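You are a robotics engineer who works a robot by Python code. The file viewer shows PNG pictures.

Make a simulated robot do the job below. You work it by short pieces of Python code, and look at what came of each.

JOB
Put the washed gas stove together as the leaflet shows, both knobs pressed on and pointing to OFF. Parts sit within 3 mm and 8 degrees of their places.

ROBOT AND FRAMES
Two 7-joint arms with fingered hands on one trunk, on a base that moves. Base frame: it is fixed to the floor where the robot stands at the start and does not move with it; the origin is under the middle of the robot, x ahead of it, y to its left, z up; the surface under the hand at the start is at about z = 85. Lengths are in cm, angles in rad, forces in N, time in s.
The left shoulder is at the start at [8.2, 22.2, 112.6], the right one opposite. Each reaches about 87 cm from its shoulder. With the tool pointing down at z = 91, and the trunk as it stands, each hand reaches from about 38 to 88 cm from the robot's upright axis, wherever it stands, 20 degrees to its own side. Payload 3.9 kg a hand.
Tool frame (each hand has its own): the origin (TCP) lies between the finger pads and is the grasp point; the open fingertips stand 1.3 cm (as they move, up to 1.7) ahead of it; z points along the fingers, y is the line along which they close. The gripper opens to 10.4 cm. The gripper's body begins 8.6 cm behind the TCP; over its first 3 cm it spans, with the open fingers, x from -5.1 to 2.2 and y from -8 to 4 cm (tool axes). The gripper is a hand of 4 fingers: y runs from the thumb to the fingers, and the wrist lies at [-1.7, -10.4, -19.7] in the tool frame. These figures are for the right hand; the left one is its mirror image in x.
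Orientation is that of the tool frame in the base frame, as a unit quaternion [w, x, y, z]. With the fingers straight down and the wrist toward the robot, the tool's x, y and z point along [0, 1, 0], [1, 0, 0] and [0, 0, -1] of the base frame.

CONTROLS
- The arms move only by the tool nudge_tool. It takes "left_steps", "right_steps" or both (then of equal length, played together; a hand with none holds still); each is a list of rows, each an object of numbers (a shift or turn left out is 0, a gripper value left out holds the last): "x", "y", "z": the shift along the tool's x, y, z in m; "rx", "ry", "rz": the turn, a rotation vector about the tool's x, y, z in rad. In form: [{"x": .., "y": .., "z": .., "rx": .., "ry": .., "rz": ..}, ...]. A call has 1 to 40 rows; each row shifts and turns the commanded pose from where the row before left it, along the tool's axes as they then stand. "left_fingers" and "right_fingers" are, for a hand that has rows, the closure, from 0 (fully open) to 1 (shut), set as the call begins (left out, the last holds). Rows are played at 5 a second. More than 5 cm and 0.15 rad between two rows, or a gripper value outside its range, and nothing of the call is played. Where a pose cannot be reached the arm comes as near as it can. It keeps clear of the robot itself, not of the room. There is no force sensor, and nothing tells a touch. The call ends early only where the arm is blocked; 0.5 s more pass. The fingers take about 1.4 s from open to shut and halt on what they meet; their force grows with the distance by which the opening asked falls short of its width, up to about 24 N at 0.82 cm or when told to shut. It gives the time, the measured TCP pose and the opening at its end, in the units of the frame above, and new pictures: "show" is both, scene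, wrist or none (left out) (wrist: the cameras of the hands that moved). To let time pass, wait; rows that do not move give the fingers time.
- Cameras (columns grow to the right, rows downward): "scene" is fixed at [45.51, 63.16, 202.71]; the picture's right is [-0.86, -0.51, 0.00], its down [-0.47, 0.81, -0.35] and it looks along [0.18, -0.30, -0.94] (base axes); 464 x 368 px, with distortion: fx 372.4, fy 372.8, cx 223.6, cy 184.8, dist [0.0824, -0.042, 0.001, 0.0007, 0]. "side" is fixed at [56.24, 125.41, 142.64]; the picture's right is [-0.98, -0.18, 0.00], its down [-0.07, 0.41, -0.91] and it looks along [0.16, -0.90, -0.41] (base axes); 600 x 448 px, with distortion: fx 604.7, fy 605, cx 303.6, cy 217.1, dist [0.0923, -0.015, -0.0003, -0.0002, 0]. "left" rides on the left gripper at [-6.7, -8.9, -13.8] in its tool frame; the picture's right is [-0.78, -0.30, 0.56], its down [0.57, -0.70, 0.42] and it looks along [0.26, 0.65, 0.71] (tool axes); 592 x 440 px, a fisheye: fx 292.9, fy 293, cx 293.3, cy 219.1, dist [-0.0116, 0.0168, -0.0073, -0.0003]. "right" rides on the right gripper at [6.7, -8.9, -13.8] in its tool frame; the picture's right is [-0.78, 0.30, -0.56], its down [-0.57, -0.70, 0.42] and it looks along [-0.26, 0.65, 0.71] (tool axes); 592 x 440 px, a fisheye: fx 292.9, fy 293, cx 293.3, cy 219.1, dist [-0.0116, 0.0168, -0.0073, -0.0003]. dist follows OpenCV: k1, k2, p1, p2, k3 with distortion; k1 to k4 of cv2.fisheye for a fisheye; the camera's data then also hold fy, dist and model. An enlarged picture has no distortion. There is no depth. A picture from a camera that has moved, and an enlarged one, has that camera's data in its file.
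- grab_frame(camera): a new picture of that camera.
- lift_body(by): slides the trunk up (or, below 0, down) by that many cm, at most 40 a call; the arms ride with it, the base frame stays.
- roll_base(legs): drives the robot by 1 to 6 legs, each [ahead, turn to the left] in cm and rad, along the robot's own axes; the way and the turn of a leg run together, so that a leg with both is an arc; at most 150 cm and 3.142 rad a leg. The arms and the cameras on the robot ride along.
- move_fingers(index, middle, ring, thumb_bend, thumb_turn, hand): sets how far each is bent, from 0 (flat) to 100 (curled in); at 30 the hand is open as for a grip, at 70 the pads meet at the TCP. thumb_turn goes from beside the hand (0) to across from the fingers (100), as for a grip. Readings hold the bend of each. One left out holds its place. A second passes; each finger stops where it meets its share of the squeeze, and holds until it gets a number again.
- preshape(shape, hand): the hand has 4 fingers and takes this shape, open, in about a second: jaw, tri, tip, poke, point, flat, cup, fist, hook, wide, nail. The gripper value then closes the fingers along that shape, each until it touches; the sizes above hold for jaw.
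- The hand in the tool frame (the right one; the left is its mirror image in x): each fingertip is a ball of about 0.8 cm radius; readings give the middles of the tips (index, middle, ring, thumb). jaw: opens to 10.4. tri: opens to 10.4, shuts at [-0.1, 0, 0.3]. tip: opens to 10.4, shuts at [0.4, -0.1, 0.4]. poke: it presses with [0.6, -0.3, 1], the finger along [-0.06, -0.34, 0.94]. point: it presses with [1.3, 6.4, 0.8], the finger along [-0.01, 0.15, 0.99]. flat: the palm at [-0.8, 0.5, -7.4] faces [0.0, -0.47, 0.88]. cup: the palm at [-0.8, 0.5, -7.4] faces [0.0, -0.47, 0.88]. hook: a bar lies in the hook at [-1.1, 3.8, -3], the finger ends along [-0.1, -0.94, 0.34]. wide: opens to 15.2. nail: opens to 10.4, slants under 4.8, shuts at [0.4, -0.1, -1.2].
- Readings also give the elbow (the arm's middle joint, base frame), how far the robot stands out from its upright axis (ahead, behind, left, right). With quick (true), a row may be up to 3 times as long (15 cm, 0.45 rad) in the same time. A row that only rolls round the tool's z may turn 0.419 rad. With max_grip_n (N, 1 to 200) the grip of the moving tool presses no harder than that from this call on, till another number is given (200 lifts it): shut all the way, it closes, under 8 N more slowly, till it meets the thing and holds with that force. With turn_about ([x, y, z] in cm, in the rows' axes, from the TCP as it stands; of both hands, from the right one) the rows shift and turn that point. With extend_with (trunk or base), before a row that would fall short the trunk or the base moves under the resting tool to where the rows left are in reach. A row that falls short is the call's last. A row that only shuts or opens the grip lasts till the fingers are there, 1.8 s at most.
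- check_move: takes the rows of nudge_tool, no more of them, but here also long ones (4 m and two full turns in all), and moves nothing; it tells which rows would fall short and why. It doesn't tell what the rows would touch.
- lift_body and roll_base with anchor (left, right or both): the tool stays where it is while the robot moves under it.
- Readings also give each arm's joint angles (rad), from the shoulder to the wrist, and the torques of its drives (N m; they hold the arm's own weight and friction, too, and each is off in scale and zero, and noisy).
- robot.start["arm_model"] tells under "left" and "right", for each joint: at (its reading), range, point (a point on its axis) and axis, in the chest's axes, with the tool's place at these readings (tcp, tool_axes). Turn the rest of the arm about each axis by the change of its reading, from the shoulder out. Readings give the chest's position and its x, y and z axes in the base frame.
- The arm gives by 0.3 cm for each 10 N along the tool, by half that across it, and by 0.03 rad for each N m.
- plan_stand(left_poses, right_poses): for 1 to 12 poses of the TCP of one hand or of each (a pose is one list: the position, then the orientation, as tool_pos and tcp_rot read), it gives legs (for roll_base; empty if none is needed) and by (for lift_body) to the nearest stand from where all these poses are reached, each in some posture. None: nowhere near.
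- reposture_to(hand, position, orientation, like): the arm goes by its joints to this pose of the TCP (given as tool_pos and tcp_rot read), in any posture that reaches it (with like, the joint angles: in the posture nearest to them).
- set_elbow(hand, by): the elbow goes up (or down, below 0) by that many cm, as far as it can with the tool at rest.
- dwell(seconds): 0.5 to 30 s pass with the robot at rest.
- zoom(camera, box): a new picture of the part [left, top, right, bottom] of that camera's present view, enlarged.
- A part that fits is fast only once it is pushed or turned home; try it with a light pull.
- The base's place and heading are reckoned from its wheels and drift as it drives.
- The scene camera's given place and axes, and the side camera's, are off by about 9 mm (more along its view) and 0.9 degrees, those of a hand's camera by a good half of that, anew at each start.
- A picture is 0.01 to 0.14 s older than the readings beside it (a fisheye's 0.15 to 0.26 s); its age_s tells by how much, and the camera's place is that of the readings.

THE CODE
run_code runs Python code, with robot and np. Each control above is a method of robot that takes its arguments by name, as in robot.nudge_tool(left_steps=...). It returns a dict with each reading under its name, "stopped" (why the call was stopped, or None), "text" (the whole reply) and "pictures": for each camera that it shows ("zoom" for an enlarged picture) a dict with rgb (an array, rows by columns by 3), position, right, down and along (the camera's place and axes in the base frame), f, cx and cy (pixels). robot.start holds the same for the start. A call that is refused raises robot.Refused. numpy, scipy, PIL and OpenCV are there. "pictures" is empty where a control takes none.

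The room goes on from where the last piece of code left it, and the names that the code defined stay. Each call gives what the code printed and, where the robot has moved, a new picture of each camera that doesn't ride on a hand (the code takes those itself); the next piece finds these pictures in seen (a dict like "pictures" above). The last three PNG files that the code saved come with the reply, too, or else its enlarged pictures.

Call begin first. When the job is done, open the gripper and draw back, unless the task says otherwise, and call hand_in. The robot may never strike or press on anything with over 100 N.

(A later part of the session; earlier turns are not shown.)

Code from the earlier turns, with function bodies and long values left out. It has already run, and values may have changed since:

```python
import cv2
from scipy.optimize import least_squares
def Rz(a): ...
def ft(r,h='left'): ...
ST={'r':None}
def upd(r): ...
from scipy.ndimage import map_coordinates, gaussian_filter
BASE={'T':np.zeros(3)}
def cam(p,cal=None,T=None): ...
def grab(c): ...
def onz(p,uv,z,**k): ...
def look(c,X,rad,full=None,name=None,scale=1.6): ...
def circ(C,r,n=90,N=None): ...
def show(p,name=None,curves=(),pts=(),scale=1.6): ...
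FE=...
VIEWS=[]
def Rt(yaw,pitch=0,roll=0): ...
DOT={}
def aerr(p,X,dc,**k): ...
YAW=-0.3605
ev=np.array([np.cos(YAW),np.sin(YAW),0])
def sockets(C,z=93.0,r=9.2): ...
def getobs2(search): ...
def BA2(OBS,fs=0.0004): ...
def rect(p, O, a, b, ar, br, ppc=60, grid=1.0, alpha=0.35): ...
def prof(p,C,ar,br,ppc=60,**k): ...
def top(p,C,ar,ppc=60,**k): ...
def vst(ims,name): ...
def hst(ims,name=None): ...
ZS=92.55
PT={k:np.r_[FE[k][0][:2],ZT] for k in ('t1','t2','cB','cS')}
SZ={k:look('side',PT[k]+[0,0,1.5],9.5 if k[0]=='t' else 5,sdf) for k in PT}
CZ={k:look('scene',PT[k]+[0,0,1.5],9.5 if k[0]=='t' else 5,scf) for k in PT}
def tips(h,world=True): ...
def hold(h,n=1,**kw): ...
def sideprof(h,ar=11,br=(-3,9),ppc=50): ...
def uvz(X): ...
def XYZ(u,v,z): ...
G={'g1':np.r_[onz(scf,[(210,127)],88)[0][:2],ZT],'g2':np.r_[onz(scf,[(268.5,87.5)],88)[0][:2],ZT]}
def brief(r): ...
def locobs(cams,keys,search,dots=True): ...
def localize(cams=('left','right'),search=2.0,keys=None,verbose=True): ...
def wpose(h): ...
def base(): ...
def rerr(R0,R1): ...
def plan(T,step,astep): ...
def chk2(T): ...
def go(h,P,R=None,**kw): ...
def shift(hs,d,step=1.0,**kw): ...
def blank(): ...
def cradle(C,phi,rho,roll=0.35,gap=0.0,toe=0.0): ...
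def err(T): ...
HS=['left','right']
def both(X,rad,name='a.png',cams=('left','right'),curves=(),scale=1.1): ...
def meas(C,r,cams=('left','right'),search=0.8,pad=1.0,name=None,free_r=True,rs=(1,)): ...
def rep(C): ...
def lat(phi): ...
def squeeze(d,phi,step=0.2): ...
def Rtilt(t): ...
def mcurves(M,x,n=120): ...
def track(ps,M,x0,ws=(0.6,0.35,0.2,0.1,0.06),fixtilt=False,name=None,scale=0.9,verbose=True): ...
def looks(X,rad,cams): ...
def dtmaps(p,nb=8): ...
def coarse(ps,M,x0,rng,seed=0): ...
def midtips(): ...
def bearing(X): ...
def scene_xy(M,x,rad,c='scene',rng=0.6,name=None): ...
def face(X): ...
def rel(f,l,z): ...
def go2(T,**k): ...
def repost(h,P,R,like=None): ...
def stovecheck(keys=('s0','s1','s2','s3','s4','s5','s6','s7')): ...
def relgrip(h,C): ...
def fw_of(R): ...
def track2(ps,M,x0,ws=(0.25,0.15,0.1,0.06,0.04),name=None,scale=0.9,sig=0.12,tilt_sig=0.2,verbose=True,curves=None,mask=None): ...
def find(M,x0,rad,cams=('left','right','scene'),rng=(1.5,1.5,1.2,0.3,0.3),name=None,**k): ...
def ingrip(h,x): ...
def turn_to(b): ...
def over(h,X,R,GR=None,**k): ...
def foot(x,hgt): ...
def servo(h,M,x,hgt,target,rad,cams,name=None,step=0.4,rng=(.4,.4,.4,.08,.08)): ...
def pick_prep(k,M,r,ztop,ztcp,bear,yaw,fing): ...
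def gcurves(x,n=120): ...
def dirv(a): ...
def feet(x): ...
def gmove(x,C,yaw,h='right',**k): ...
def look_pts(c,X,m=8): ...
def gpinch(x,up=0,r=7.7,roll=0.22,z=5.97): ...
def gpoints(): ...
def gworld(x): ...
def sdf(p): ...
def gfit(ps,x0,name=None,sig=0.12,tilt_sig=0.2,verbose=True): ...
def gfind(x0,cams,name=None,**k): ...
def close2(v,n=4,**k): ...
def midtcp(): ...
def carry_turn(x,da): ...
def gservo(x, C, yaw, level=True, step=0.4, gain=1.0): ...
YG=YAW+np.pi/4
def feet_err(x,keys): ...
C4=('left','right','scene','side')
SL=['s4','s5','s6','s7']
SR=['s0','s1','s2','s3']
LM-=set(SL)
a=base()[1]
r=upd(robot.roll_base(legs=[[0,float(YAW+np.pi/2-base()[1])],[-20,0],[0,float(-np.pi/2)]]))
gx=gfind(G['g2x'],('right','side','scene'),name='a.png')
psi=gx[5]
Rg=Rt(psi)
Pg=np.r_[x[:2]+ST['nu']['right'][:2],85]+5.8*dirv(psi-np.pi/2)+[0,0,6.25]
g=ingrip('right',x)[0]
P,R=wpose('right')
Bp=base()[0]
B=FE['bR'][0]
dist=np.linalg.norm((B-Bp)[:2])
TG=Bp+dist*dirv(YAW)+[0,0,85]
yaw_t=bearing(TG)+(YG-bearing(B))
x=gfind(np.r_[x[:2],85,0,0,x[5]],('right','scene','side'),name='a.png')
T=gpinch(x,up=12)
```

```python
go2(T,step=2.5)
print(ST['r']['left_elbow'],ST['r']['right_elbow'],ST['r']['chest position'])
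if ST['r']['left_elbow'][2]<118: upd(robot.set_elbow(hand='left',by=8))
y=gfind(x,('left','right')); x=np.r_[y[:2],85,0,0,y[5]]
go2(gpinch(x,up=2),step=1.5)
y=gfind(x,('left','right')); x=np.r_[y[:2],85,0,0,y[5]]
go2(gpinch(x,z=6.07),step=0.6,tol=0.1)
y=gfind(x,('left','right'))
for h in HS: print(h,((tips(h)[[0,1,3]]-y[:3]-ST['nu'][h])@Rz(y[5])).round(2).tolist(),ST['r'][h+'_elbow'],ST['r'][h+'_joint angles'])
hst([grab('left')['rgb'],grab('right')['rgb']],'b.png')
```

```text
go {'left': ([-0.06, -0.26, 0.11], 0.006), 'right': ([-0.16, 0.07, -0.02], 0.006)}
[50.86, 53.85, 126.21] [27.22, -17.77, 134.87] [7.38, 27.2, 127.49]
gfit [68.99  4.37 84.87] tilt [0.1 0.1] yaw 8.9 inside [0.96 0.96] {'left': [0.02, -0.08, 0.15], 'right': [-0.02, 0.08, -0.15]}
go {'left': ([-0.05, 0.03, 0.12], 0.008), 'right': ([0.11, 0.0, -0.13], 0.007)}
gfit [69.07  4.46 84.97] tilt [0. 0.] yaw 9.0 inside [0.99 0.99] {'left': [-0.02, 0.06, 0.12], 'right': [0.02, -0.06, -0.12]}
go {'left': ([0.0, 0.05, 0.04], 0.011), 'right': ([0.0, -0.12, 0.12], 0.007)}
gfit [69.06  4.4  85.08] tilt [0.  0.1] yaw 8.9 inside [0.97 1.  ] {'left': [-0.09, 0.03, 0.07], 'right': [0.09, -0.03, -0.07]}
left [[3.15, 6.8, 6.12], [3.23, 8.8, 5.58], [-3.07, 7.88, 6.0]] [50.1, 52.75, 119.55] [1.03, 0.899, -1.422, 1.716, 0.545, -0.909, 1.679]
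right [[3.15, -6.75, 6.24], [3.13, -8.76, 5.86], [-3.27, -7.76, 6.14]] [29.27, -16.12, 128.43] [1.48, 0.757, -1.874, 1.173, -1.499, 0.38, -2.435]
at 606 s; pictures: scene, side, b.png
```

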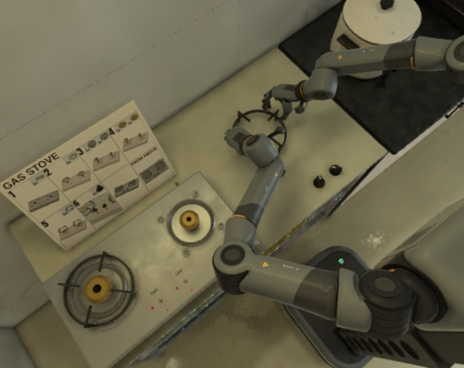

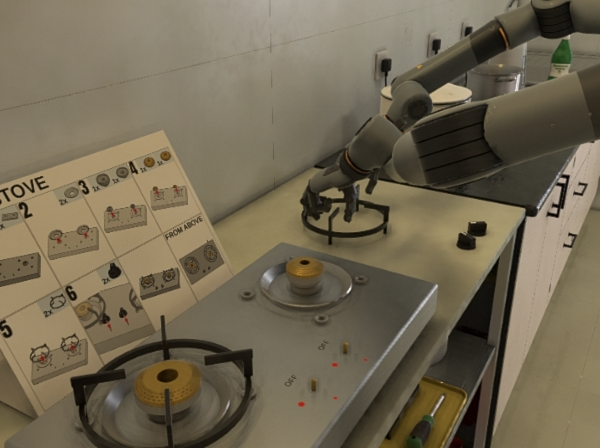

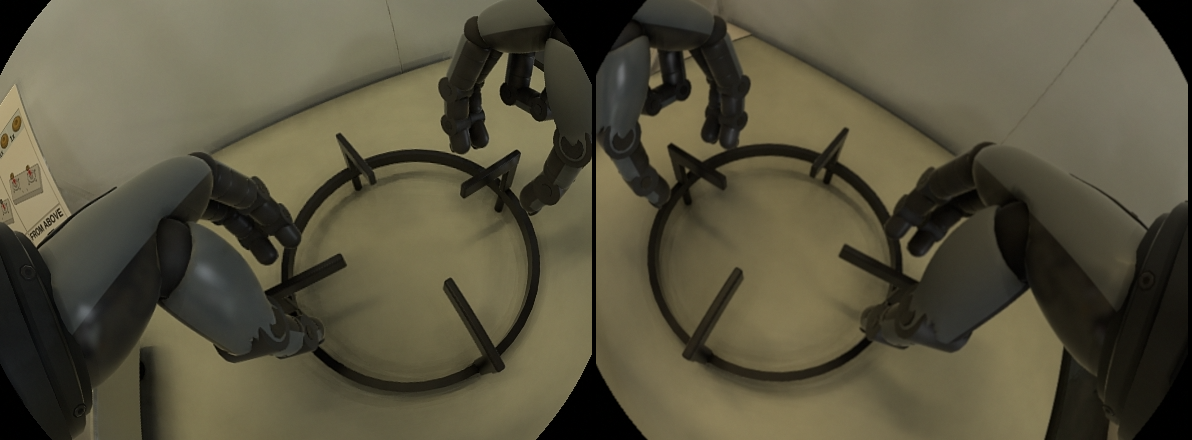

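```python
close2(0.8,3); close2(1.0,7,max_grip_n=15)
for h in HS: print(ft(ST['r'],h))
x=gfind(y,('left','right'))
upd(robot.lift_body(by=2.5)); upd(robot.dwell(seconds=1))
x=gfind(x+[0,0,2.5,0,0,0],('left','right')); print(feet(x)[:,2])
assert feet(x)[:,2].min()>86.5
off=x[:3]-midtcp()
upd(robot.lift_body(by=13.5)); x[:3]=midtcp()+off
off,tl,yw=carry_turn(x,bearing(B)-bearing(x))
O=localize(search=1.5,verbose=False)
x=gfind(np.r_[midtcp()+off,tl,yw],('left','right'))
x=gservo(x,np.r_[B[:2],100.0],YG,step=0.5)
x=gfind(x,C4,name='a.png'); print(x[:2]-B[:2]); print(ST['r']['left_elbow'],ST['r']['right_elbow'])
```

```text
([[-0.7, 0.73, 0.48], [1.13, 0.7, 0.31], [2.92, -0.53, -6.4], [0.01, -0.9, 0.32]], [70.0, 70.0, 100.0, 69.0, 100.0], 0.05)
([[0.71, 0.73, 0.43], [-1.0, 0.63, 0.34], [-3.04, -0.53, -6.43], [-0.14, -0.92, 0.26]], [68.0, 70.0, 100.0, 70.0, 100.0], 0.0)
gfit [69.05  4.36 85.06] tilt [0.  0.1] yaw 9.1 inside [0.96 0.97] {'left': [0.02, 0.04, 0.03], 'right': [-0.02, -0.04, -0.03]}
gfit [68.8   4.43 87.52] tilt [0.8 2.8] yaw 8.9 inside [0.97 0.97] {'left': [0.02, 0.03, 0.02], 'right': [-0.02, -0.03, -0.02]}
[87.05 87.55 87.99 87.49]
['robot x, y, heading: [7.64, 27.05, 0.258]']
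T [-0.7374, 0.9958, -0.0267] shift [0.4  0.23] n 12 med err 0.054
gfit [ 70.75  44.79 100.88] tilt [-0.8  2.9] yaw 44.2 inside [0.97 0.99] {'left': [0.04, 0.05, 0.07], 'right': [-0.04, -0.05, -0.07]}
gfit [ 70.78  43.87 100.16] tilt [0.2 0.5] yaw 44.6 inside [0.96 0.96 0.86 0.95] {'left': [0.0, 0.31, 0.01], 'right': [-0.17, 0.26, -0.06]}
[-0.04 -0.13]
[27.36, 72.22, 134.75] [50.56, 4.8, 144.9]
at 619 s; pictures: scene, side
```

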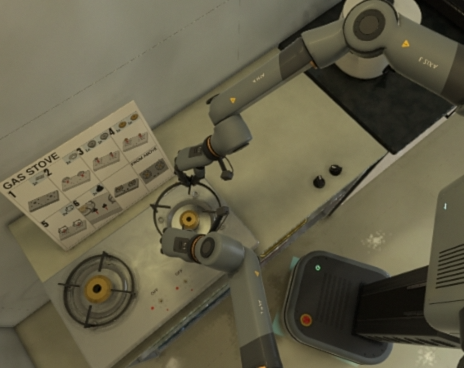

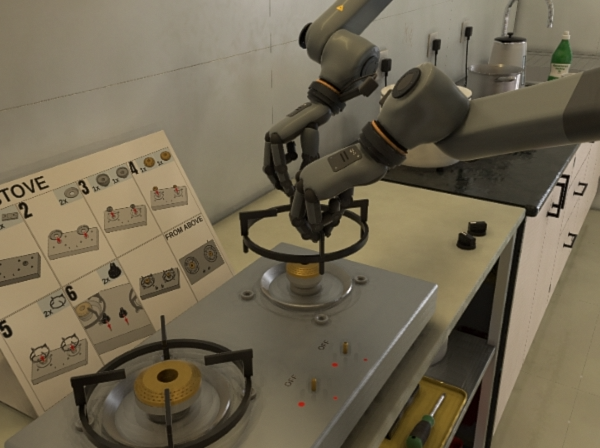

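```python
upd(robot.lift_body(by=-6.2))
x=gfind(x-[0,0,6.2,0,0,0],C4); e=feet_err(x,SR)
x=gservo(x,np.r_[B[:2],93.45],YG,level=False,step=0.3)
x=gfind(x,C4,name='a.png'); e=feet_err(x,SR)
ims=[show(p,scale=0.8) for p in [look(c,FE[k][0]+[0,0,0.5],2.2) for c,k in (('side','s1'),('side','s3'),('left','s0'),('right','s2'))] if p is not None]; hst(ims,'b.png')
```

```text
gfit [70.84 43.86 94.03] tilt [-0.1  0.1] yaw 44.6 inside [0.95 0.97 0.86 0.97] {'left': [0.04, 0.35, 0.02], 'right': [-0.1, 0.26, -0.15]}
feet-sockets [[-0.01, -0.18, 0.93], [0.06, -0.21, 0.89], [0.1, -0.14, 0.91], [0.03, -0.11, 0.94]]
gfit [70.76 43.96 93.34] tilt [-0.2  0.2] yaw 45.0 inside [0.97 0.97 0.86 0.97] {'left': [0.08, 0.2, 0.08], 'right': [-0.05, 0.29, -0.14]}
feet-sockets [[-0.04, -0.06, 0.25], [-0.04, -0.06, 0.19], [-0.03, -0.06, 0.21], [-0.03, -0.06, 0.27]]
at 622 s; pictures: scene, side, b.png
```

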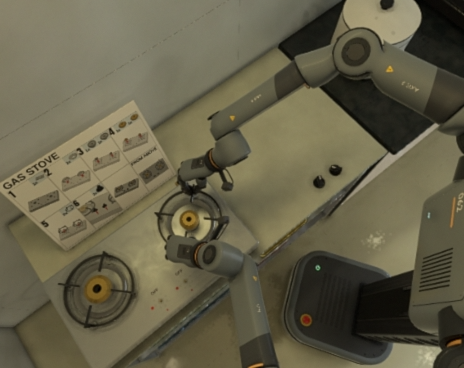

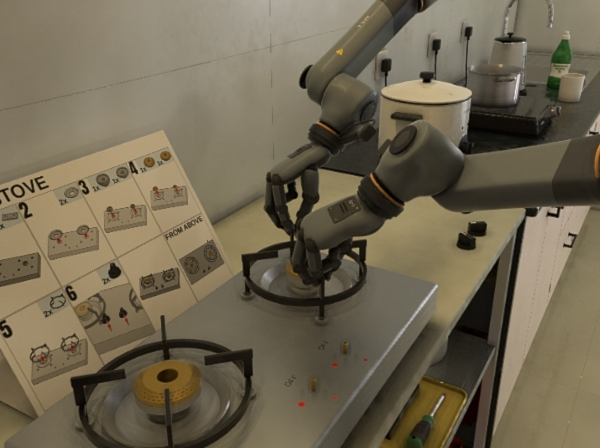

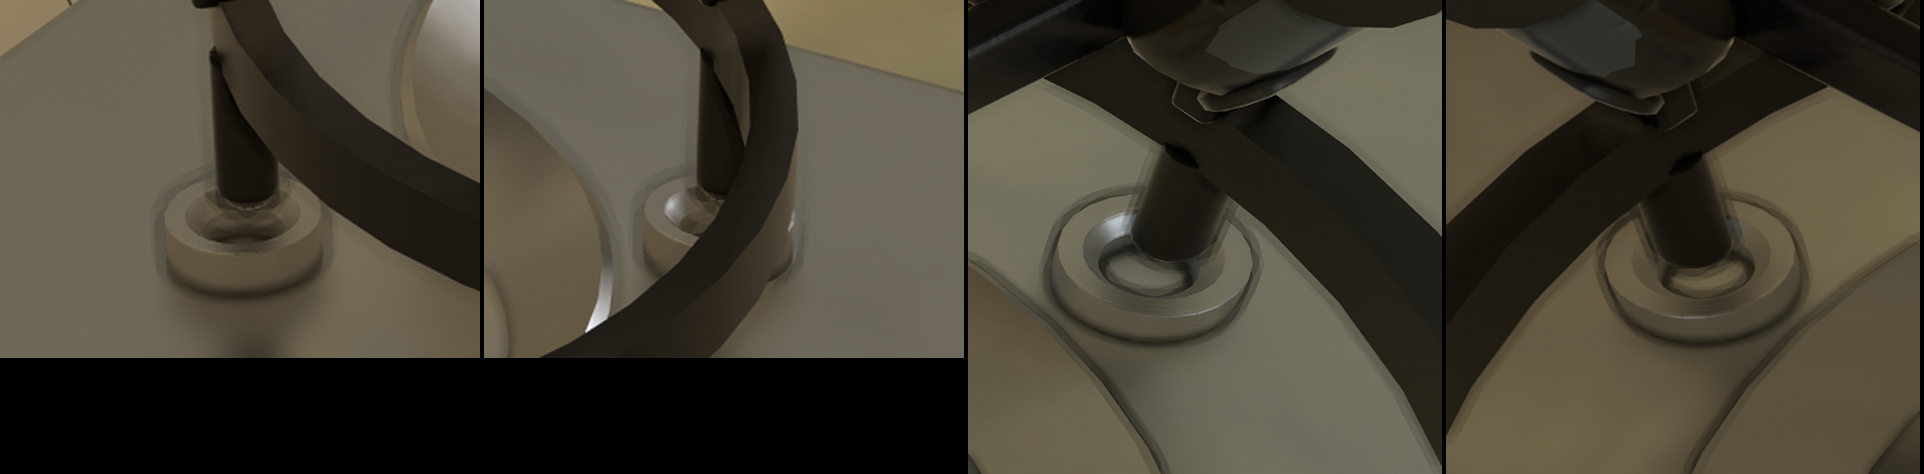

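```python
shift(HS,[0.04,0.06,-0.82],step=0.15); upd(robot.dwell(seconds=0.5))
x=gfind(np.r_[B[:2],92.6,0,0,YG],C4); e=feet_err(x,SR)
assert e[:,2].max()<-0.2
close2(0.6,5); shift(HS,[0,0,12],step=0.8)
x=gfind(np.r_[B[:2],92.6,0,0,YG],C4,name='a.png'); e=feet_err(x,SR)
LM-=set(SR)
# spindles
S0={'R':np.array([62.75,58.4,94.4]),'L':np.array([65.7,66.3,94.4])}
D=[DOT['d%d'%i] for i in range(4)]
S0={'R':np.r_[(D[0]+((D[1]-D[0])@ev)*ev)[:2],ZS],'L':np.r_[(D[2]+((D[3]-D[2])@ev)*ev)[:2],ZS]}; print(S0)
p1=VIEWS[18]['z']['dots']; p2=VIEWS[17]['z']['dots']
hst([prof(look('side',S0[k]+[0,0,1],2.5),S0[k],1.5,(-0.7,2.8),170,grid=0.5) for k in S0]+[top(p2,(S0['R']+S0['L'])/2,8,38)],'b.png')
```

```text
gfit [70.84 44.01 92.58] tilt [0.3 0.4] yaw 44.9 inside [0.97 0.96 0.88 0.96] {'left': [-0.06, 0.27, 0.04], 'right': [-0.04, 0.12, -0.15]}
feet-sockets [[0.03, -0.01, -0.6], [0.04, -0.02, -0.56], [0.06, -0.0, -0.46], [0.05, 0.0, -0.49]]
gfit [70.86 44.03 92.55] tilt [0.  0.1] yaw 44.8 inside [0.96 0.95 0.81 0.98] {'left': [0.1, 0.3, -0.03], 'right': [-0.16, 0.3, -0.08]}
feet-sockets [[0.04, -0.0, -0.58], [0.07, -0.02, -0.58], [0.1, 0.02, -0.55], [0.06, 0.04, -0.55]]
{'R': array([62.81, 59.1 , 92.55]), 'L': array([65.78, 66.97, 92.55])}
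at 631 s; pictures: scene, side, b.png
```

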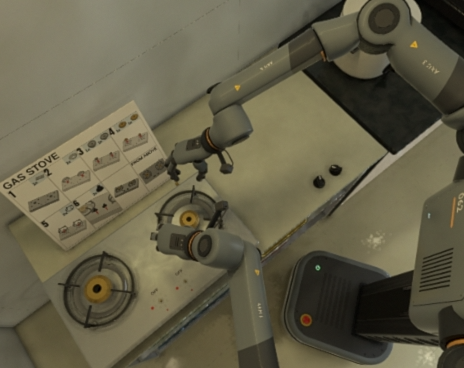

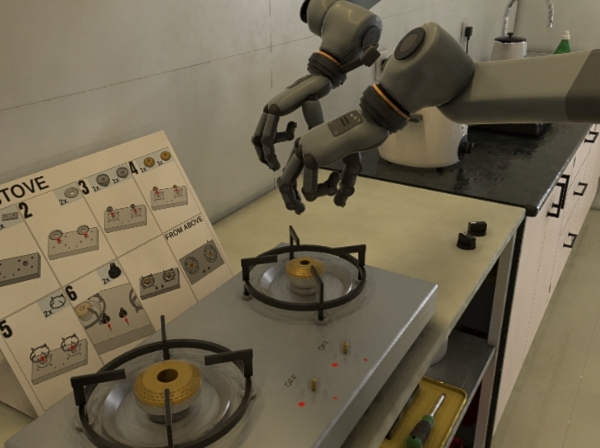

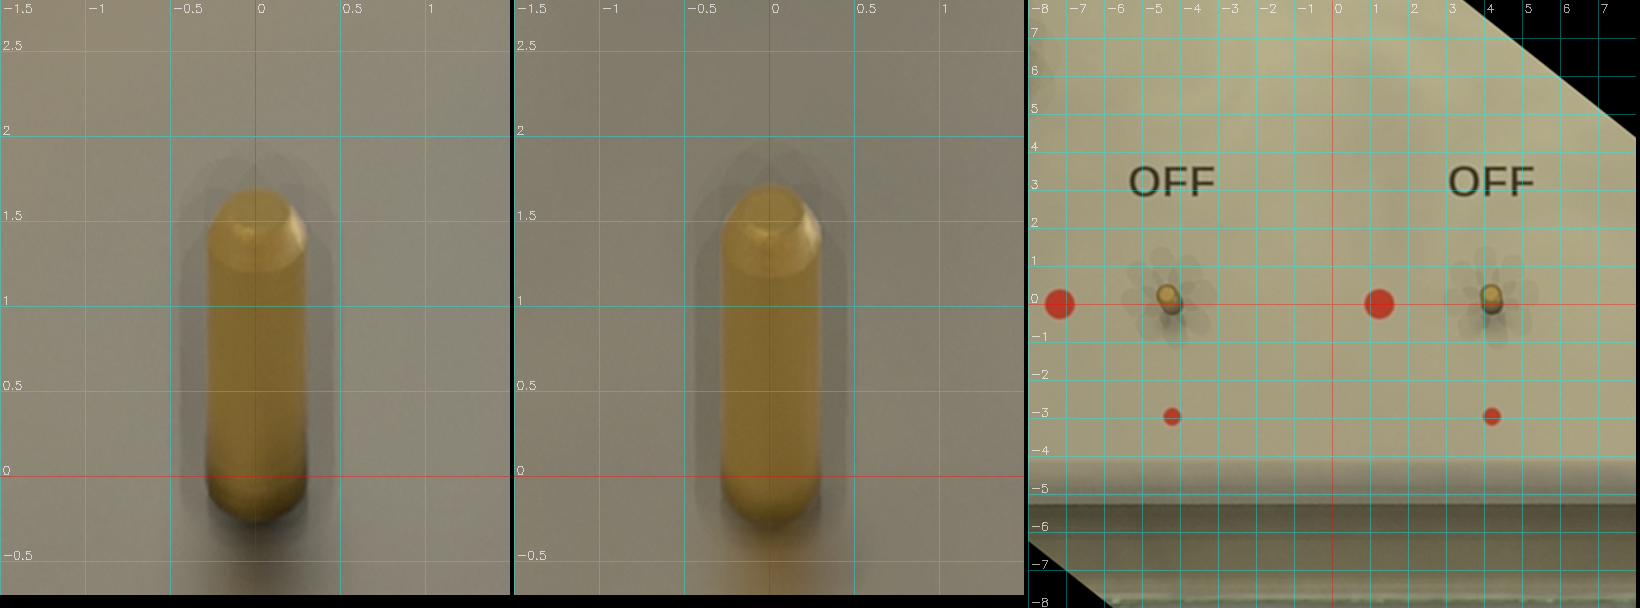

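```python
a=base()[1]
go2({'right':(rel(50,-22,119),Rt(a)),'left':(rel(50,22,119),Rt(a))},fix=0)
upd(robot.lift_body(by=-6)); print(ST['r']['chest position'],wpose('left')[0],wpose('right')[0],ST['r']['left_elbow'],ST['r']['right_elbow'])
r=upd(robot.roll_base(legs=[[0,float(YAW+np.pi/2-base()[1])],[20,0],[0,float(-np.radians(145))]])); print(brief(r),uvz(base()[0]))
def seg(a,b,n): s=np.linspace(0,1,n,endpoint=False)[:,None]; return np.array(a)*(1-s)+np.array(b)*s
def rectc(x0,x1,w,z,n):
    return np.concatenate([seg([x0,-w,z],[x1,-w,z],n)[1:],seg([x1,-w,z],[x1,w,z],max(3,n//3))[1:],seg([x1,w,z],[x0,w,z],n)[1:],seg([x0,w,z],[x0,-w,z],max(3,n//3))[1:]])
KD=dict(m0=0.3,m1=1.45,mw=0.125,zt=2.62,L=1.5,w=0.48,zb=0.7,rb=1.85)
def kcurves(x,n=120):
    N=Rtilt(x[3:5])@Rz(x[5]); K=KD
    cs=[circ([0,0,0],2.0,n),rectc(K['m0'],K['m1'],K['mw'],K['zt'],n//6),rectc(-K['L'],K['L'],K['w'],K['zt'],n//5)]
    return [c@N.T+x[:3] for c in cs]
KX={}
for k,an in (('k1',-32),('k2',35)):
    KX[k]=track2([SZ[k],CZ[k]],None,np.r_[PT[k],0,0,YAW+np.radians(an)],curves=kcurves,name=k+'.png',scale=1.5,tilt_sig=0.002); print(uvz(KX[k][:3]),np.degrees(KX[k][5]-YAW))
hst([top(CZ[k],KX[k][:3]+[0,0,2.62],2.5,120,grid=0.5) for k in KX],'a.png')
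```

```text
go {'right': ([0.07, 0.05, -0.06], 0.009), 'left': ([-0.21, -0.21, 0.14], 0.003)}
[7.41, 27.24, 130.58] [ 50.99  60.38 113.22] [ 61.18  17.78 112.95] [10.65, 79.05, 138.21] [36.24, -13.71, 144.62]
['robot x, y, heading: [13.45, 45.27, -1.352]'] [[47.85 -3.16  0.  ]]
trk [43.21  9.03 84.8 ] tilt [  0.    0.  -51.7] q 0.91 {}
[[23.69 37.25 84.8 ]] -31.002215304877613
trk [40.67  2.4  84.78] tilt [ 0. -0. 16.] q 0.80 {}
[[16.59 37.21 84.78]] 36.668462172482904
at 645 s; pictures: scene, side, k1.png, k2.png, a.png
```

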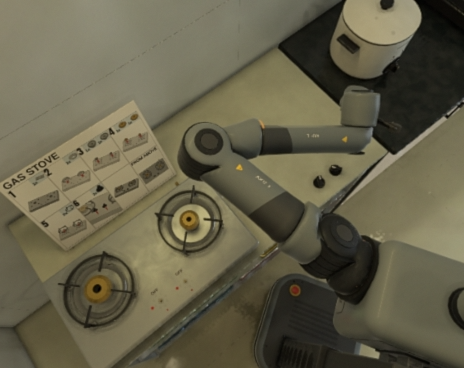

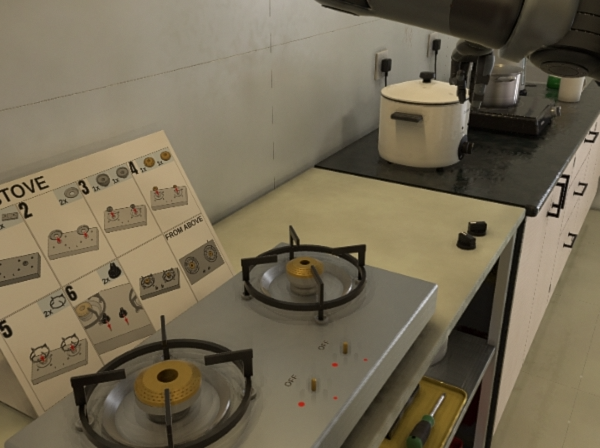

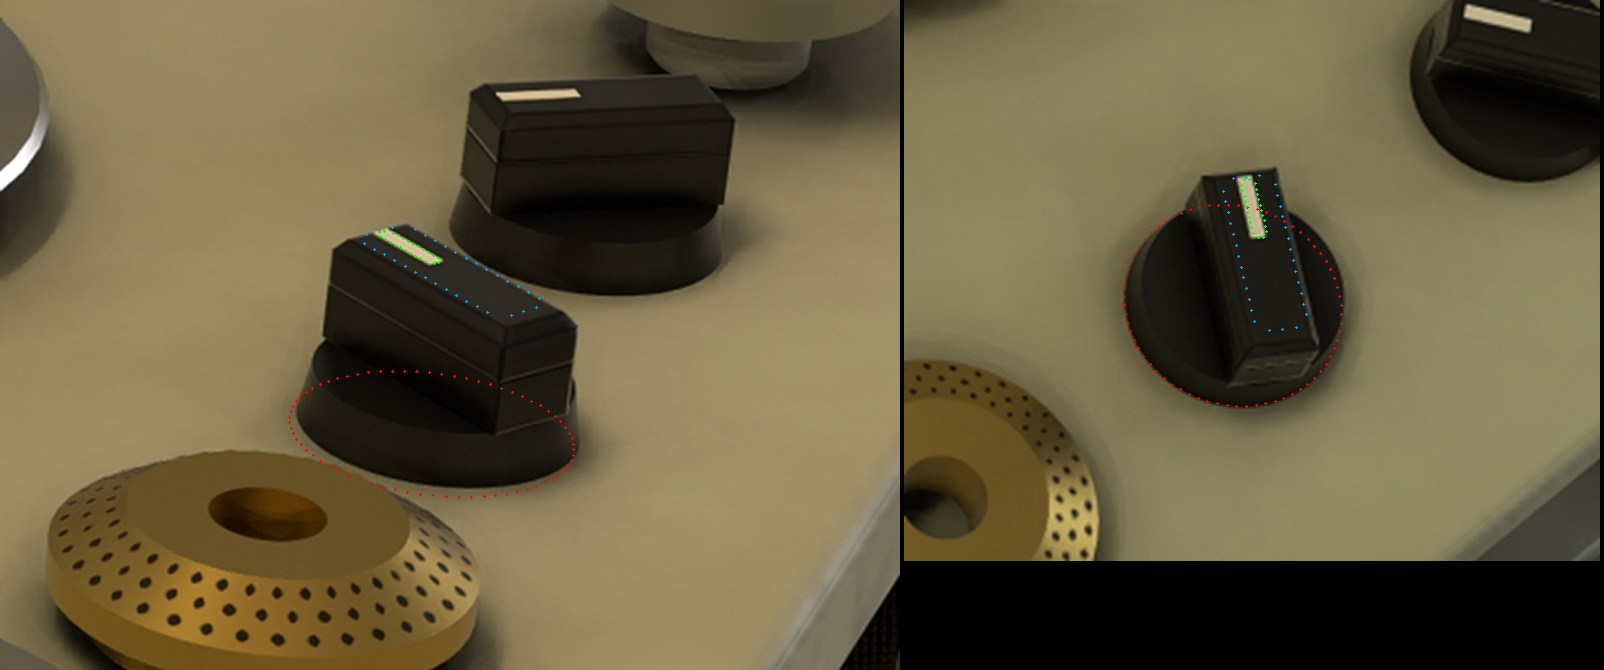

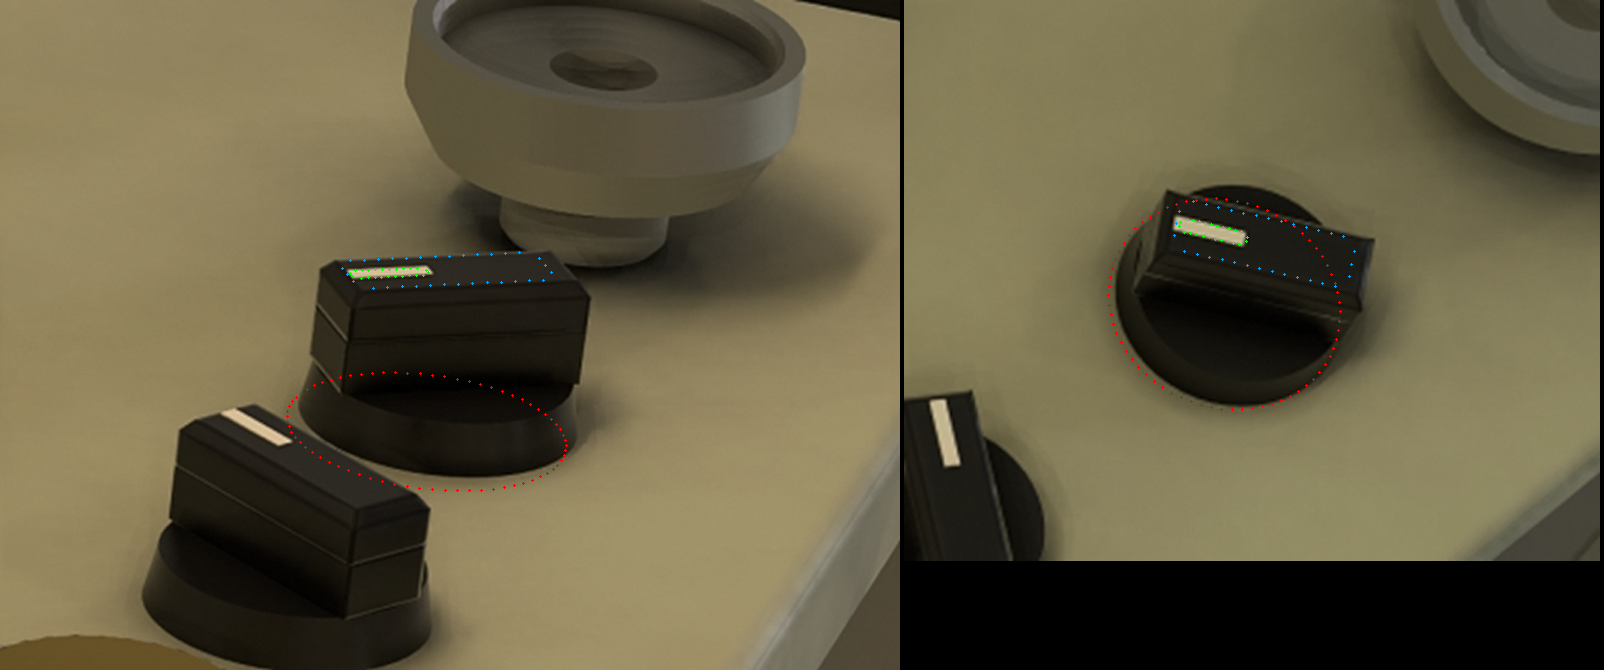

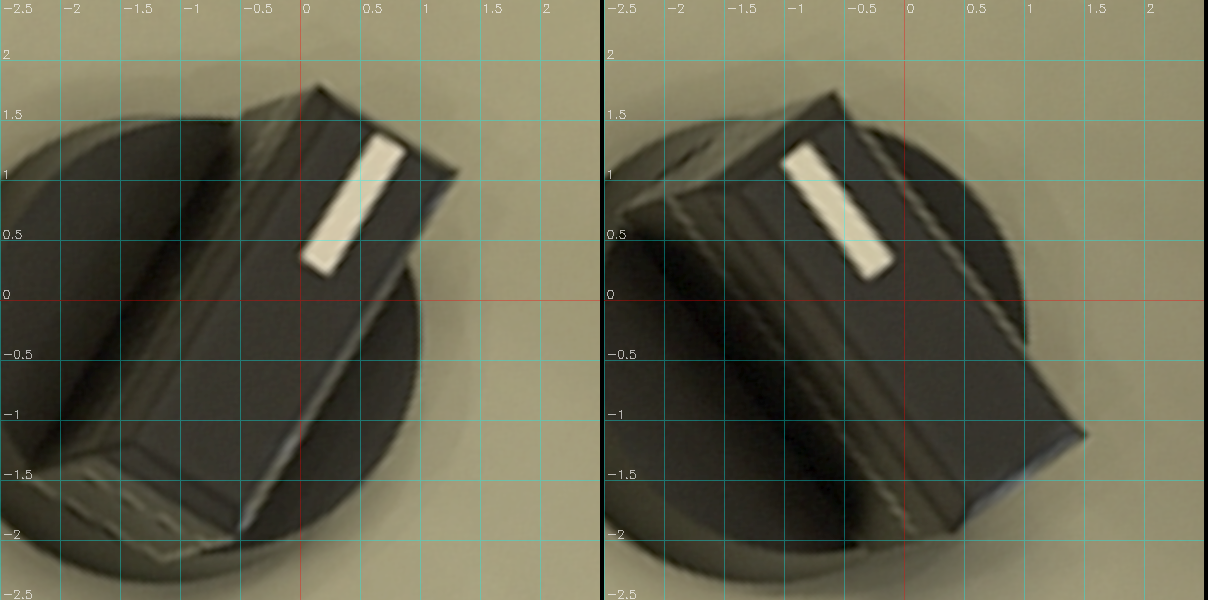

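```python
from scipy.spatial import ConvexHull
KD=dict(r0=2.0,r1=1.85,zb=0.7,L=1.7,w=0.7,zc=2.2,ch=0.2,zt=2.45,m0=0.4,m1=1.58,mw=0.14)
def kparts(K):
    a=np.r_[circ([0,0,0],K['r0'],72),circ([0,0,K['zb']],K['r1'],72)]
    b=np.array([[sx*(K['L']-c),sy*(K['w']-c),z] for z,c in ((K['zb'],0),(K['zc'],0),(K['zt'],K['ch'])) for sx in (1,-1) for sy in (1,-1)])
    m=np.array([[K['m0'],-K['mw'],K['zt']],[K['m1'],-K['mw'],K['zt']],[K['m1'],K['mw'],K['zt']],[K['m0'],K['mw'],K['zt']]])
    return [a,b,m]
def kN(x): return Rtilt(x[3:5])@Rz(x[5])
def pinproj(p,o,R,X): A=(X-o)@R; return A[:,:2]/A[:,2:]*p['f']+[p['cx'],p['cy']]
def capsules(h):
    # rough finger shapes in the world, for masking
    P,R=wpose(h); T=np.array(ST['r'][h+'_fingertips']); out=[]
    for i in (0,1,3):
        s=-1 if i==3 else 1; t=T[i]
        j=t+(np.array([0,-0.8,-1.8]) if i==3 else np.array([0,1.3,-0.9])); k=j+(np.array([0,-0.9,-3.2]) if i==3 else np.array([0,1.4,-2.4]))
        out+=[P+R@q for q in np.r_[seg(t,j,4),seg(j,k,6)]]
    return np.array(out)
def ksamples(p,o,R,x,K,occ=None):
    Ps=kparts(K); N=kN(x); U=[pinproj(p,o,R,P@N.T+x[:3]) for P in Ps]; H=[ConvexHull(u) for u in U]; pxcm=p['f']/((x[:3]-o)@R)[2]; S=[]
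    for j in range(3):
        v=H[j].vertices
        for a,b in zip(v,np.roll(v,-1)):
            d=U[j][b]-U[j][a]; L=np.linalg.norm(d); n=np.array([d[1],-d[0]])/L; m=max(1,int(L/pxcm/(0.06 if j==2 else 0.15)))
            for t in (np.arange(m)+0.5)/m:
                u=U[j][a]+t*d
                if j<2 and (H[1-j].equations[:,:2]@u+H[1-j].equations[:,2]).max()<0.06*pxcm: continue
                S.append((j,a,b,t,*u,*n))
    S=np.array(S); 
    if occ is not None:
        A=(occ-o)@R; uo=pinproj(p,o,R,occ); S=S[(np.linalg.norm(S[:,None,4:6]-uo[None],axis=2)>(0.95*p['f']/A[:,2])[None]).all(1)|(S[:,0]==2)]
    return S,pxcm
def kedge(p,S,pxcm,w):
    if 'lg' not in p: p['lg']=gaussian_filter(np.log(p['rgb'].astype(np.float32).mean(2)+25),max(0.7,min(2.0,pxcm*0.012)))
    ww=max(w*pxcm,2.5); s=np.linspace(-ww,ww,41); u=S[:,None,4:6]+S[:,None,6:8]*s[None,:,None]; n=S[:,None,6:8]
    f=lambda q:map_coordinates(p['lg'],[q[...,1].ravel(),q[...,0].ravel()],order=1,mode='nearest').reshape(q.shape[:2])
    G=(f(u+n)-f(u-n))*np.where(S[:,0]==2,-1,1)[:,None]; k=(G*(1-0.3*(s/ww)**2)).argmax(1); g=G[np.arange(len(k)),k]
    ok=(k>0)&(k<40)&(g>0.04); return ok,u[np.arange(len(k)),k]
def kpts(S,Ps):
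    X=np.zeros((len(S),3))
    for j in range(3):
        m=S[:,0]==j; a=S[m,1].astype(int); b=S[m,2].astype(int); t=S[m,3][:,None]; X[m]=Ps[j][a]*(1-t)+Ps[j][b]*t
    return X
def kfit(ps,x0,ws=(0.45,0.3,0.18,0.1,0.06,0.05),sig=0.15,tilt_sig=0.15,occ=None,dims=False,fixz=None,name=None,verbose=True):
    ps=[p for p in ps if p is not None]; ks=list(KD); y=np.r_[x0,np.zeros(3*len(ps)),[KD[k] for k in ks] if dims else []]; n1=6+3*len(ps)
    sg=np.array([sig if p['cam'] in HS else 0.015 for p in ps]); CM=[cam(p) for p in ps]; K0=np.array([KD[k] for k in ks])
    Kof=lambda y:dict(zip(ks,y[n1:])) if dims else KD
    for w in ws:
        D=[]
        for i,p in enumerate(ps):
            o,R=CM[i]; nu=y[6+3*i:9+3*i]; S,pxcm=ksamples(p,o-nu,R,y[:6],Kof(y),None if occ is None else occ-(nu if p['cam'] in HS else 0)); ok,E=kedge(p,S,pxcm,w); D.append((S[ok],E[ok],pxcm,len(S)))
        fs=max(w/4,0.015)
        def fd(y):
            Ps=kparts(Kof(y)); N=kN(y); return [((pinproj(p,CM[i][0]-y[6+3*i:9+3*i],CM[i][1],kpts(D[i][0],Ps)@N.T+y[:3])-D[i][1])*D[i][0][:,6:8]).sum(1)/D[i][2] for i,p in enumerate(ps)]
        def f(y):
            e=np.concatenate(fd(y))/fs
            return np.r_[np.sign(e)*np.sqrt(np.log1p(e*e))*0.6,(y[6:n1].reshape(-1,3)/sg[:,None]).ravel(),y[3:5]/tilt_sig,(y[n1:]-K0)/0.2 if dims else [],[(y[2]-fixz)/0.003] if fixz else []]
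        y=least_squares(f,y,max_nfev=20).x
    x=y[:6]; nu=y[6:n1].reshape(-1,3); ST['nu']={p['cam']:nu[i] for i,p in enumerate(ps)}; ST['K']=Kof(y)
    if verbose: print('kfit',x[:3],'tilt',np.degrees(x[3:5]).round(1),'yaw %.1f'%np.degrees(x[5]-YAW),'q',[round(float((np.abs(e)<0.03).sum()/D[i][3]),2) for i,e in enumerate(fd(y))],{p['cam']:nu[i].round(2).tolist() for i,p in enumerate(ps) if p['cam'] in HS})
    if name: hst([show(p,curves=[kpts(D[i][0],kparts(Kof(y)))@kN(x).T+x[:3]+nu[i]],scale=1.0) for i,p in enumerate(ps)],name)
    return x
def kfind(x0,cams,held=None,rad=2.9,**k):
    ps=looks(np.array(x0[:3])+[0,0,1.2],rad,cams); ST['ps']=ps
    return kfit(ps,np.array(x0,float),occ=capsules(held) if held else None,**k)
Ks=[]
for k in ('k1','k2'):
    x0=KX[k].copy(); x0[:3]=PT[k]
    ps=looks(x0[:3]+[0,0,1.2],2.9,('side','scene'))
    KX[k]=kfit(ps+[SZ[k],CZ[k]],x0,dims=True,fixz=85.01,tilt_sig=0.001,name=k+'.png'); Ks.append(ST['K']); print({a:round(float(b),3) for a,b in ST['K'].items()})
```

```text
kfit [43.18  9.14 85.01] tilt [-0. -0.] yaw -31.1 q [0.98, 0.97, 0.98, 0.98] {}
{'r0': 1.996, 'r1': 1.834, 'zb': 0.802, 'L': 1.785, 'w': 0.686, 'zc': 2.178, 'ch': 0.204, 'zt': 2.427, 'm0': 0.386, 'm1': 1.615, 'mw': 0.148}
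kfit [40.57  2.41 85.01] tilt [-0. -0.] yaw 36.1 q [1.0, 0.98, 0.98, 0.98] {}
{'r0': 1.994, 'r1': 1.826, 'zb': 0.819, 'L': 1.793, 'w': 0.667, 'zc': 2.214, 'ch': 0.211, 'zt': 2.423, 'm0': 0.388, 'm1': 1.623, 'mw': 0.149}
at 645 s; pictures: none, as the robot has not moved
```

```python
KD.update({k:float((Ks[0][k]+Ks[1][k])/2) for k in KD})
k2=KX['k2']; Rg=Rt(k2[5]-np.pi/2)
print(chk2({'left':(k2[:3]+[0,0,12],Rg)}))
go('left',k2[:3]+[0,0,14],Rg,step=2.5,left_fingers=0.62); print(ST['r']['left_joint angles'],ST['r']['left_elbow'],ft(ST['r']))
def mark_xy(c,x,rad=5):
    p=look(c,x[:3]+[0,0,2.4],rad); I=p['rgb'].astype(float).mean(2); k=cv2.getStructuringElement(cv2.MORPH_ELLIPSE,(25,25))
    bg=cv2.morphologyEx(I,cv2.MORPH_OPEN,k); m=((I>bg*2.2+15)&(bg<70)).astype(np.uint8); n,lab,stt,cen=cv2.connectedComponentsWithStats(m)
    tgt=x[:3]+kN(x)@np.array([1.0,0,2.42]); c_=[onz(p,cen[i],tgt[2])[0]-tgt for i in range(1,n) if stt[i,4]>40]
    return min(c_,key=np.linalg.norm)
d=mark_xy('left',k2); print('mark offset',d); BASE['T'][:2]-=d[:2]
x=kfind(k2,('left','side'),name='a.png'); BASE['T'][:2]-=ST['nu']['left'][:2]
TG=XYZ(37,46,85); print(chk2({'left':(TG+[0,0,3],Rt(YAW-np.radians(125)))}))
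```

```text
['every row is in reach']
go {'left': ([0.13, -0.11, -0.0], 0.005)}
[0.916, 1.367, -1.466, 2.377, 0.393, -1.148, 1.658] [65.1, 34.55, 128.97] ([[-0.9, 2.77, 0.45], [1.12, 2.77, 0.38], [2.99, -0.72, -5.38], [0.0, -2.92, 0.31]], [54.0, 55.0, 95.0, 55.0, 100.0], 3.89)
mark offset [0.48 0.3  0.  ]
kfit [40.56  2.51 85.06] tilt [ 0.1 -0.1] yaw 36.6 q [0.98, 0.99] {'left': [-0.04, -0.08, 0.09]}
['every row is in reach']
at 648 s; pictures: scene, side, a.png
```

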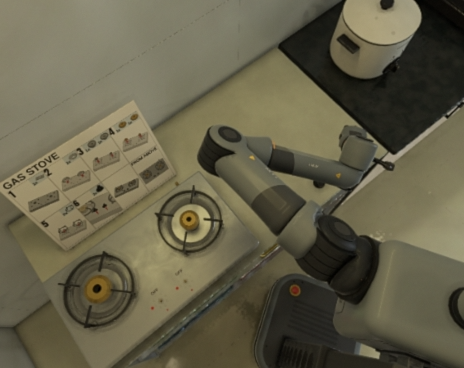

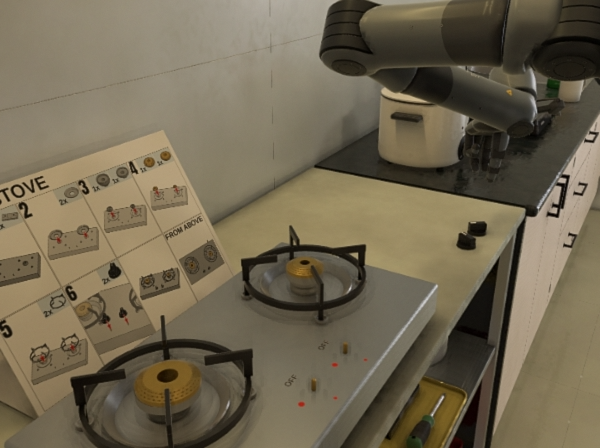

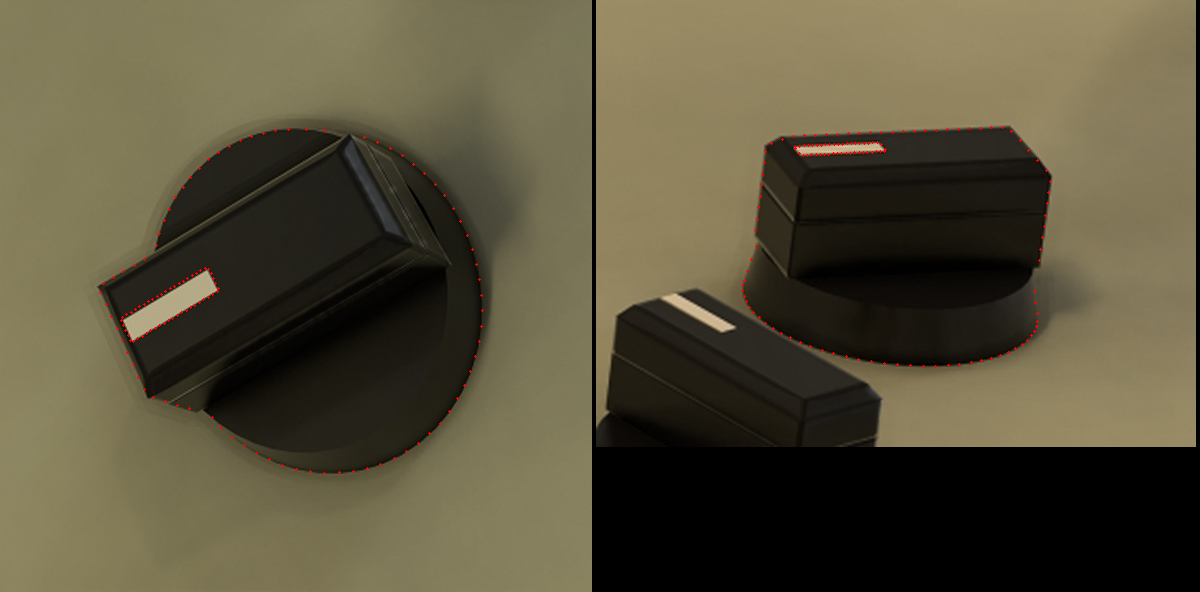

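```python
def kgrasp(h,kx,Rg,cams,gz=2.2,force=12):
    g0=np.array([0.1 if h=='left' else -0.1,0,gz])
    go(h,kx[:3]-Rg@g0+[0,0,3],Rg,step=1.5)
    x=kfind(kx,cams); 
    go(h,x[:3]+ST['nu'][h]-Rg@g0,Rg,step=0.6,tol=0.1)
    x=kfind(kx,cams,held=h); g=ingrip(h,x)[0]; print('in tool',g)
    P,R=wpose(h); shift(h,R@(g-g0),step=0.3)
    hold(h,6,**{h+'_fingers':1.0},max_grip_n=force); print(ft(ST['r'],h))
    x=kfind(x,cams,held=h); print('in tool',ingrip(h,x))
    shift(h,[0,0,1.5],step=0.4); upd(robot.dwell(seconds=0.5))
    x=kfind(x+[0,0,1.5,0,0,0],cams,held=h,name='a.png'); print('in tool',ingrip(h,x),ft(ST['r'],h)); return x
x=kgrasp('left',k2,Rg,('left','side'))
p=look('side',x[:3]+[0,0,2],6,name='b.png',scale=1.2)
```

```text
go {'left': ([-0.12, 0.15, -0.13], 0.005)}
kfit [40.55  2.44 85.03] tilt [-0.1  0. ] yaw 36.5 q [0.89, 0.94] {'left': [-0.27, -0.01, 0.01]}
go {'left': ([0.22, -0.04, -0.01], 0.006)}
kfit [40.55  2.48 85.05] tilt [-0.2  0.2] yaw 36.4 q [0.73, 1.0] {'left': [-0.04, 0.09, -0.22]}
in tool [ 0.15 -0.16  2.41]
([[-0.87, 1.04, 0.46], [1.16, 1.23, 0.37], [2.91, -0.59, -6.38], [0.03, -1.4, 0.32]], [68.0, 67.0, 100.0, 66.0, 100.0], 0.78)
kfit [40.64  2.97 85.13] tilt [-1.1 -1.4] yaw 24.9 q [0.19, 0.79] {'left': [0.21, -0.21, 0.25]}
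in tool (array([ 0.49, -0.07,  1.88]), array([-0.02, -0.03, -1.  ]))
kfit [40.67  2.9  86.58] tilt [ 1.8 -1. ] yaw 31.7 q [0.56, 1.0] {'left': [0.02, -0.02, 0.04]}
in tool (array([ 0.35, -0.22,  1.99]), array([-0.02,  0.02, -1.  ])) ([[-0.87, 1.04, 0.46], [1.16, 1.23, 0.37], [2.97, -0.5, -6.41], [0.03, -1.4, 0.32]], [68.0, 67.0, 100.0, 66.0, 100.0], 0.78)
at 657 s; pictures: scene, side, a.png, b.png
```

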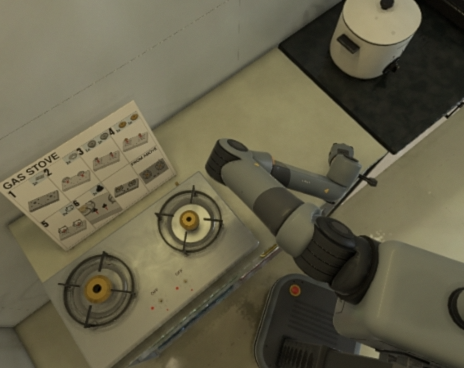

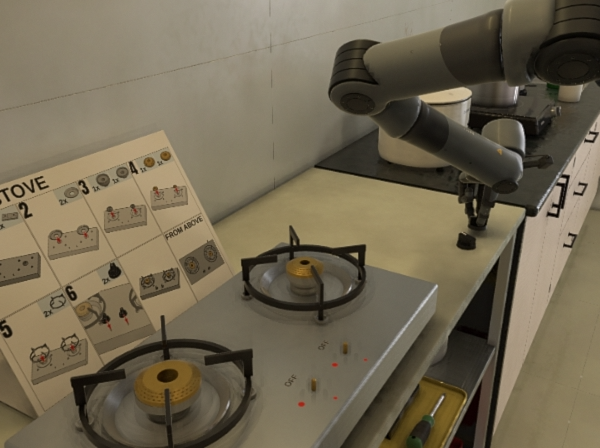

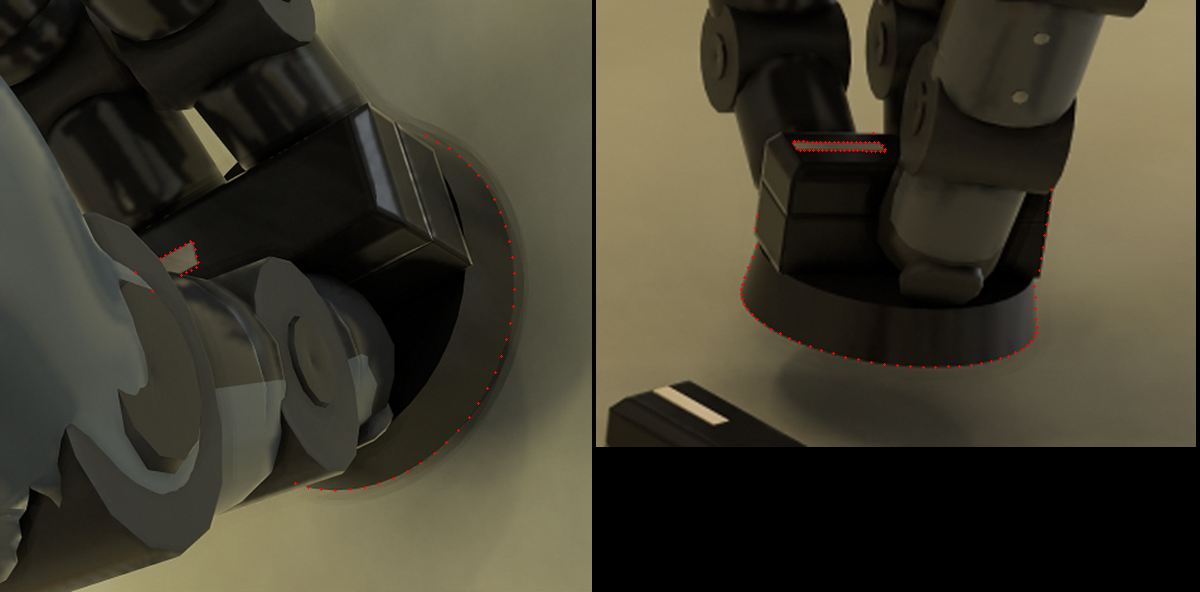

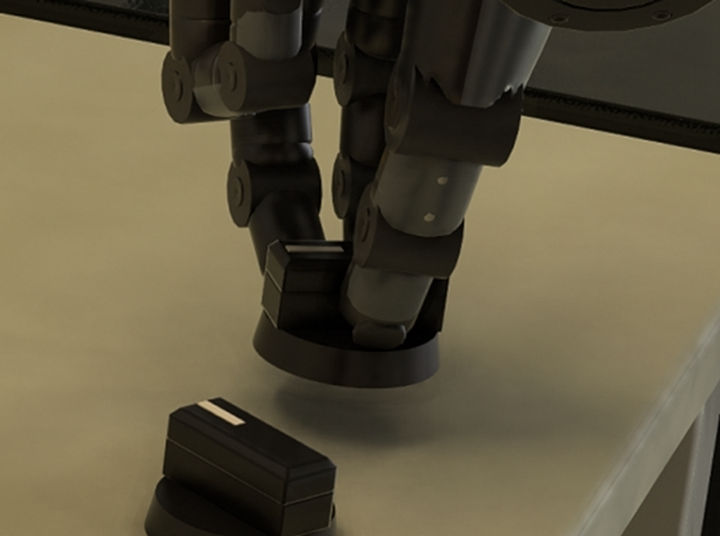

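```python
GR=ingrip('left',x); P,R=wpose('left'); dz=P[2]-x[2]
shift('left',[0,0,3],step=1)
Rn=Rt(YAW-np.radians(122)); go('left',TG-Rn@GR[0]+[0,0,4.5],Rn,step=1.5,astep=0.06); print(ST['r']['left_joint angles'],ST['r']['left_elbow'])
go('left',np.r_[wpose('left')[0][:2],85+dz+0.5],Rn,step=0.8)
shift('left',[0,0,85+dz-0.03-wpose('left')[0][2]],step=0.15)
hold('left',4,left_fingers=0.6); shift('left',[0,0,10],step=1.2)
x0=np.r_[TG,0,0,x[5]+np.radians(-122)+YAW-(k2[5]-np.pi/2)]
d=mark_xy('left',x0); x0[:2]+=d[:2]
KX['k2']=kfind(x0,('left','side','scene'),name='a.png',tilt_sig=0.02); print(uvz(KX['k2'][:3]))
```

```text
go {'left': ([-0.05, 0.13, 0.02], 0.008)}
[0.552, 1.88, -1.55, 1.988, -0.225, 0.464, 1.021] [65.25, 47.01, 136.9]
go {'left': ([-0.0, -0.09, -0.0], 0.008)}
kfit [56.08 18.33 85.02] tilt [-0.2 -0.3] yaw -34.8 q [0.91, 0.98, 0.96] {'left': [-0.21, 0.18, 0.09]}
[[36.94 46.01 85.02]]
at 671 s; pictures: scene, side, a.png
```

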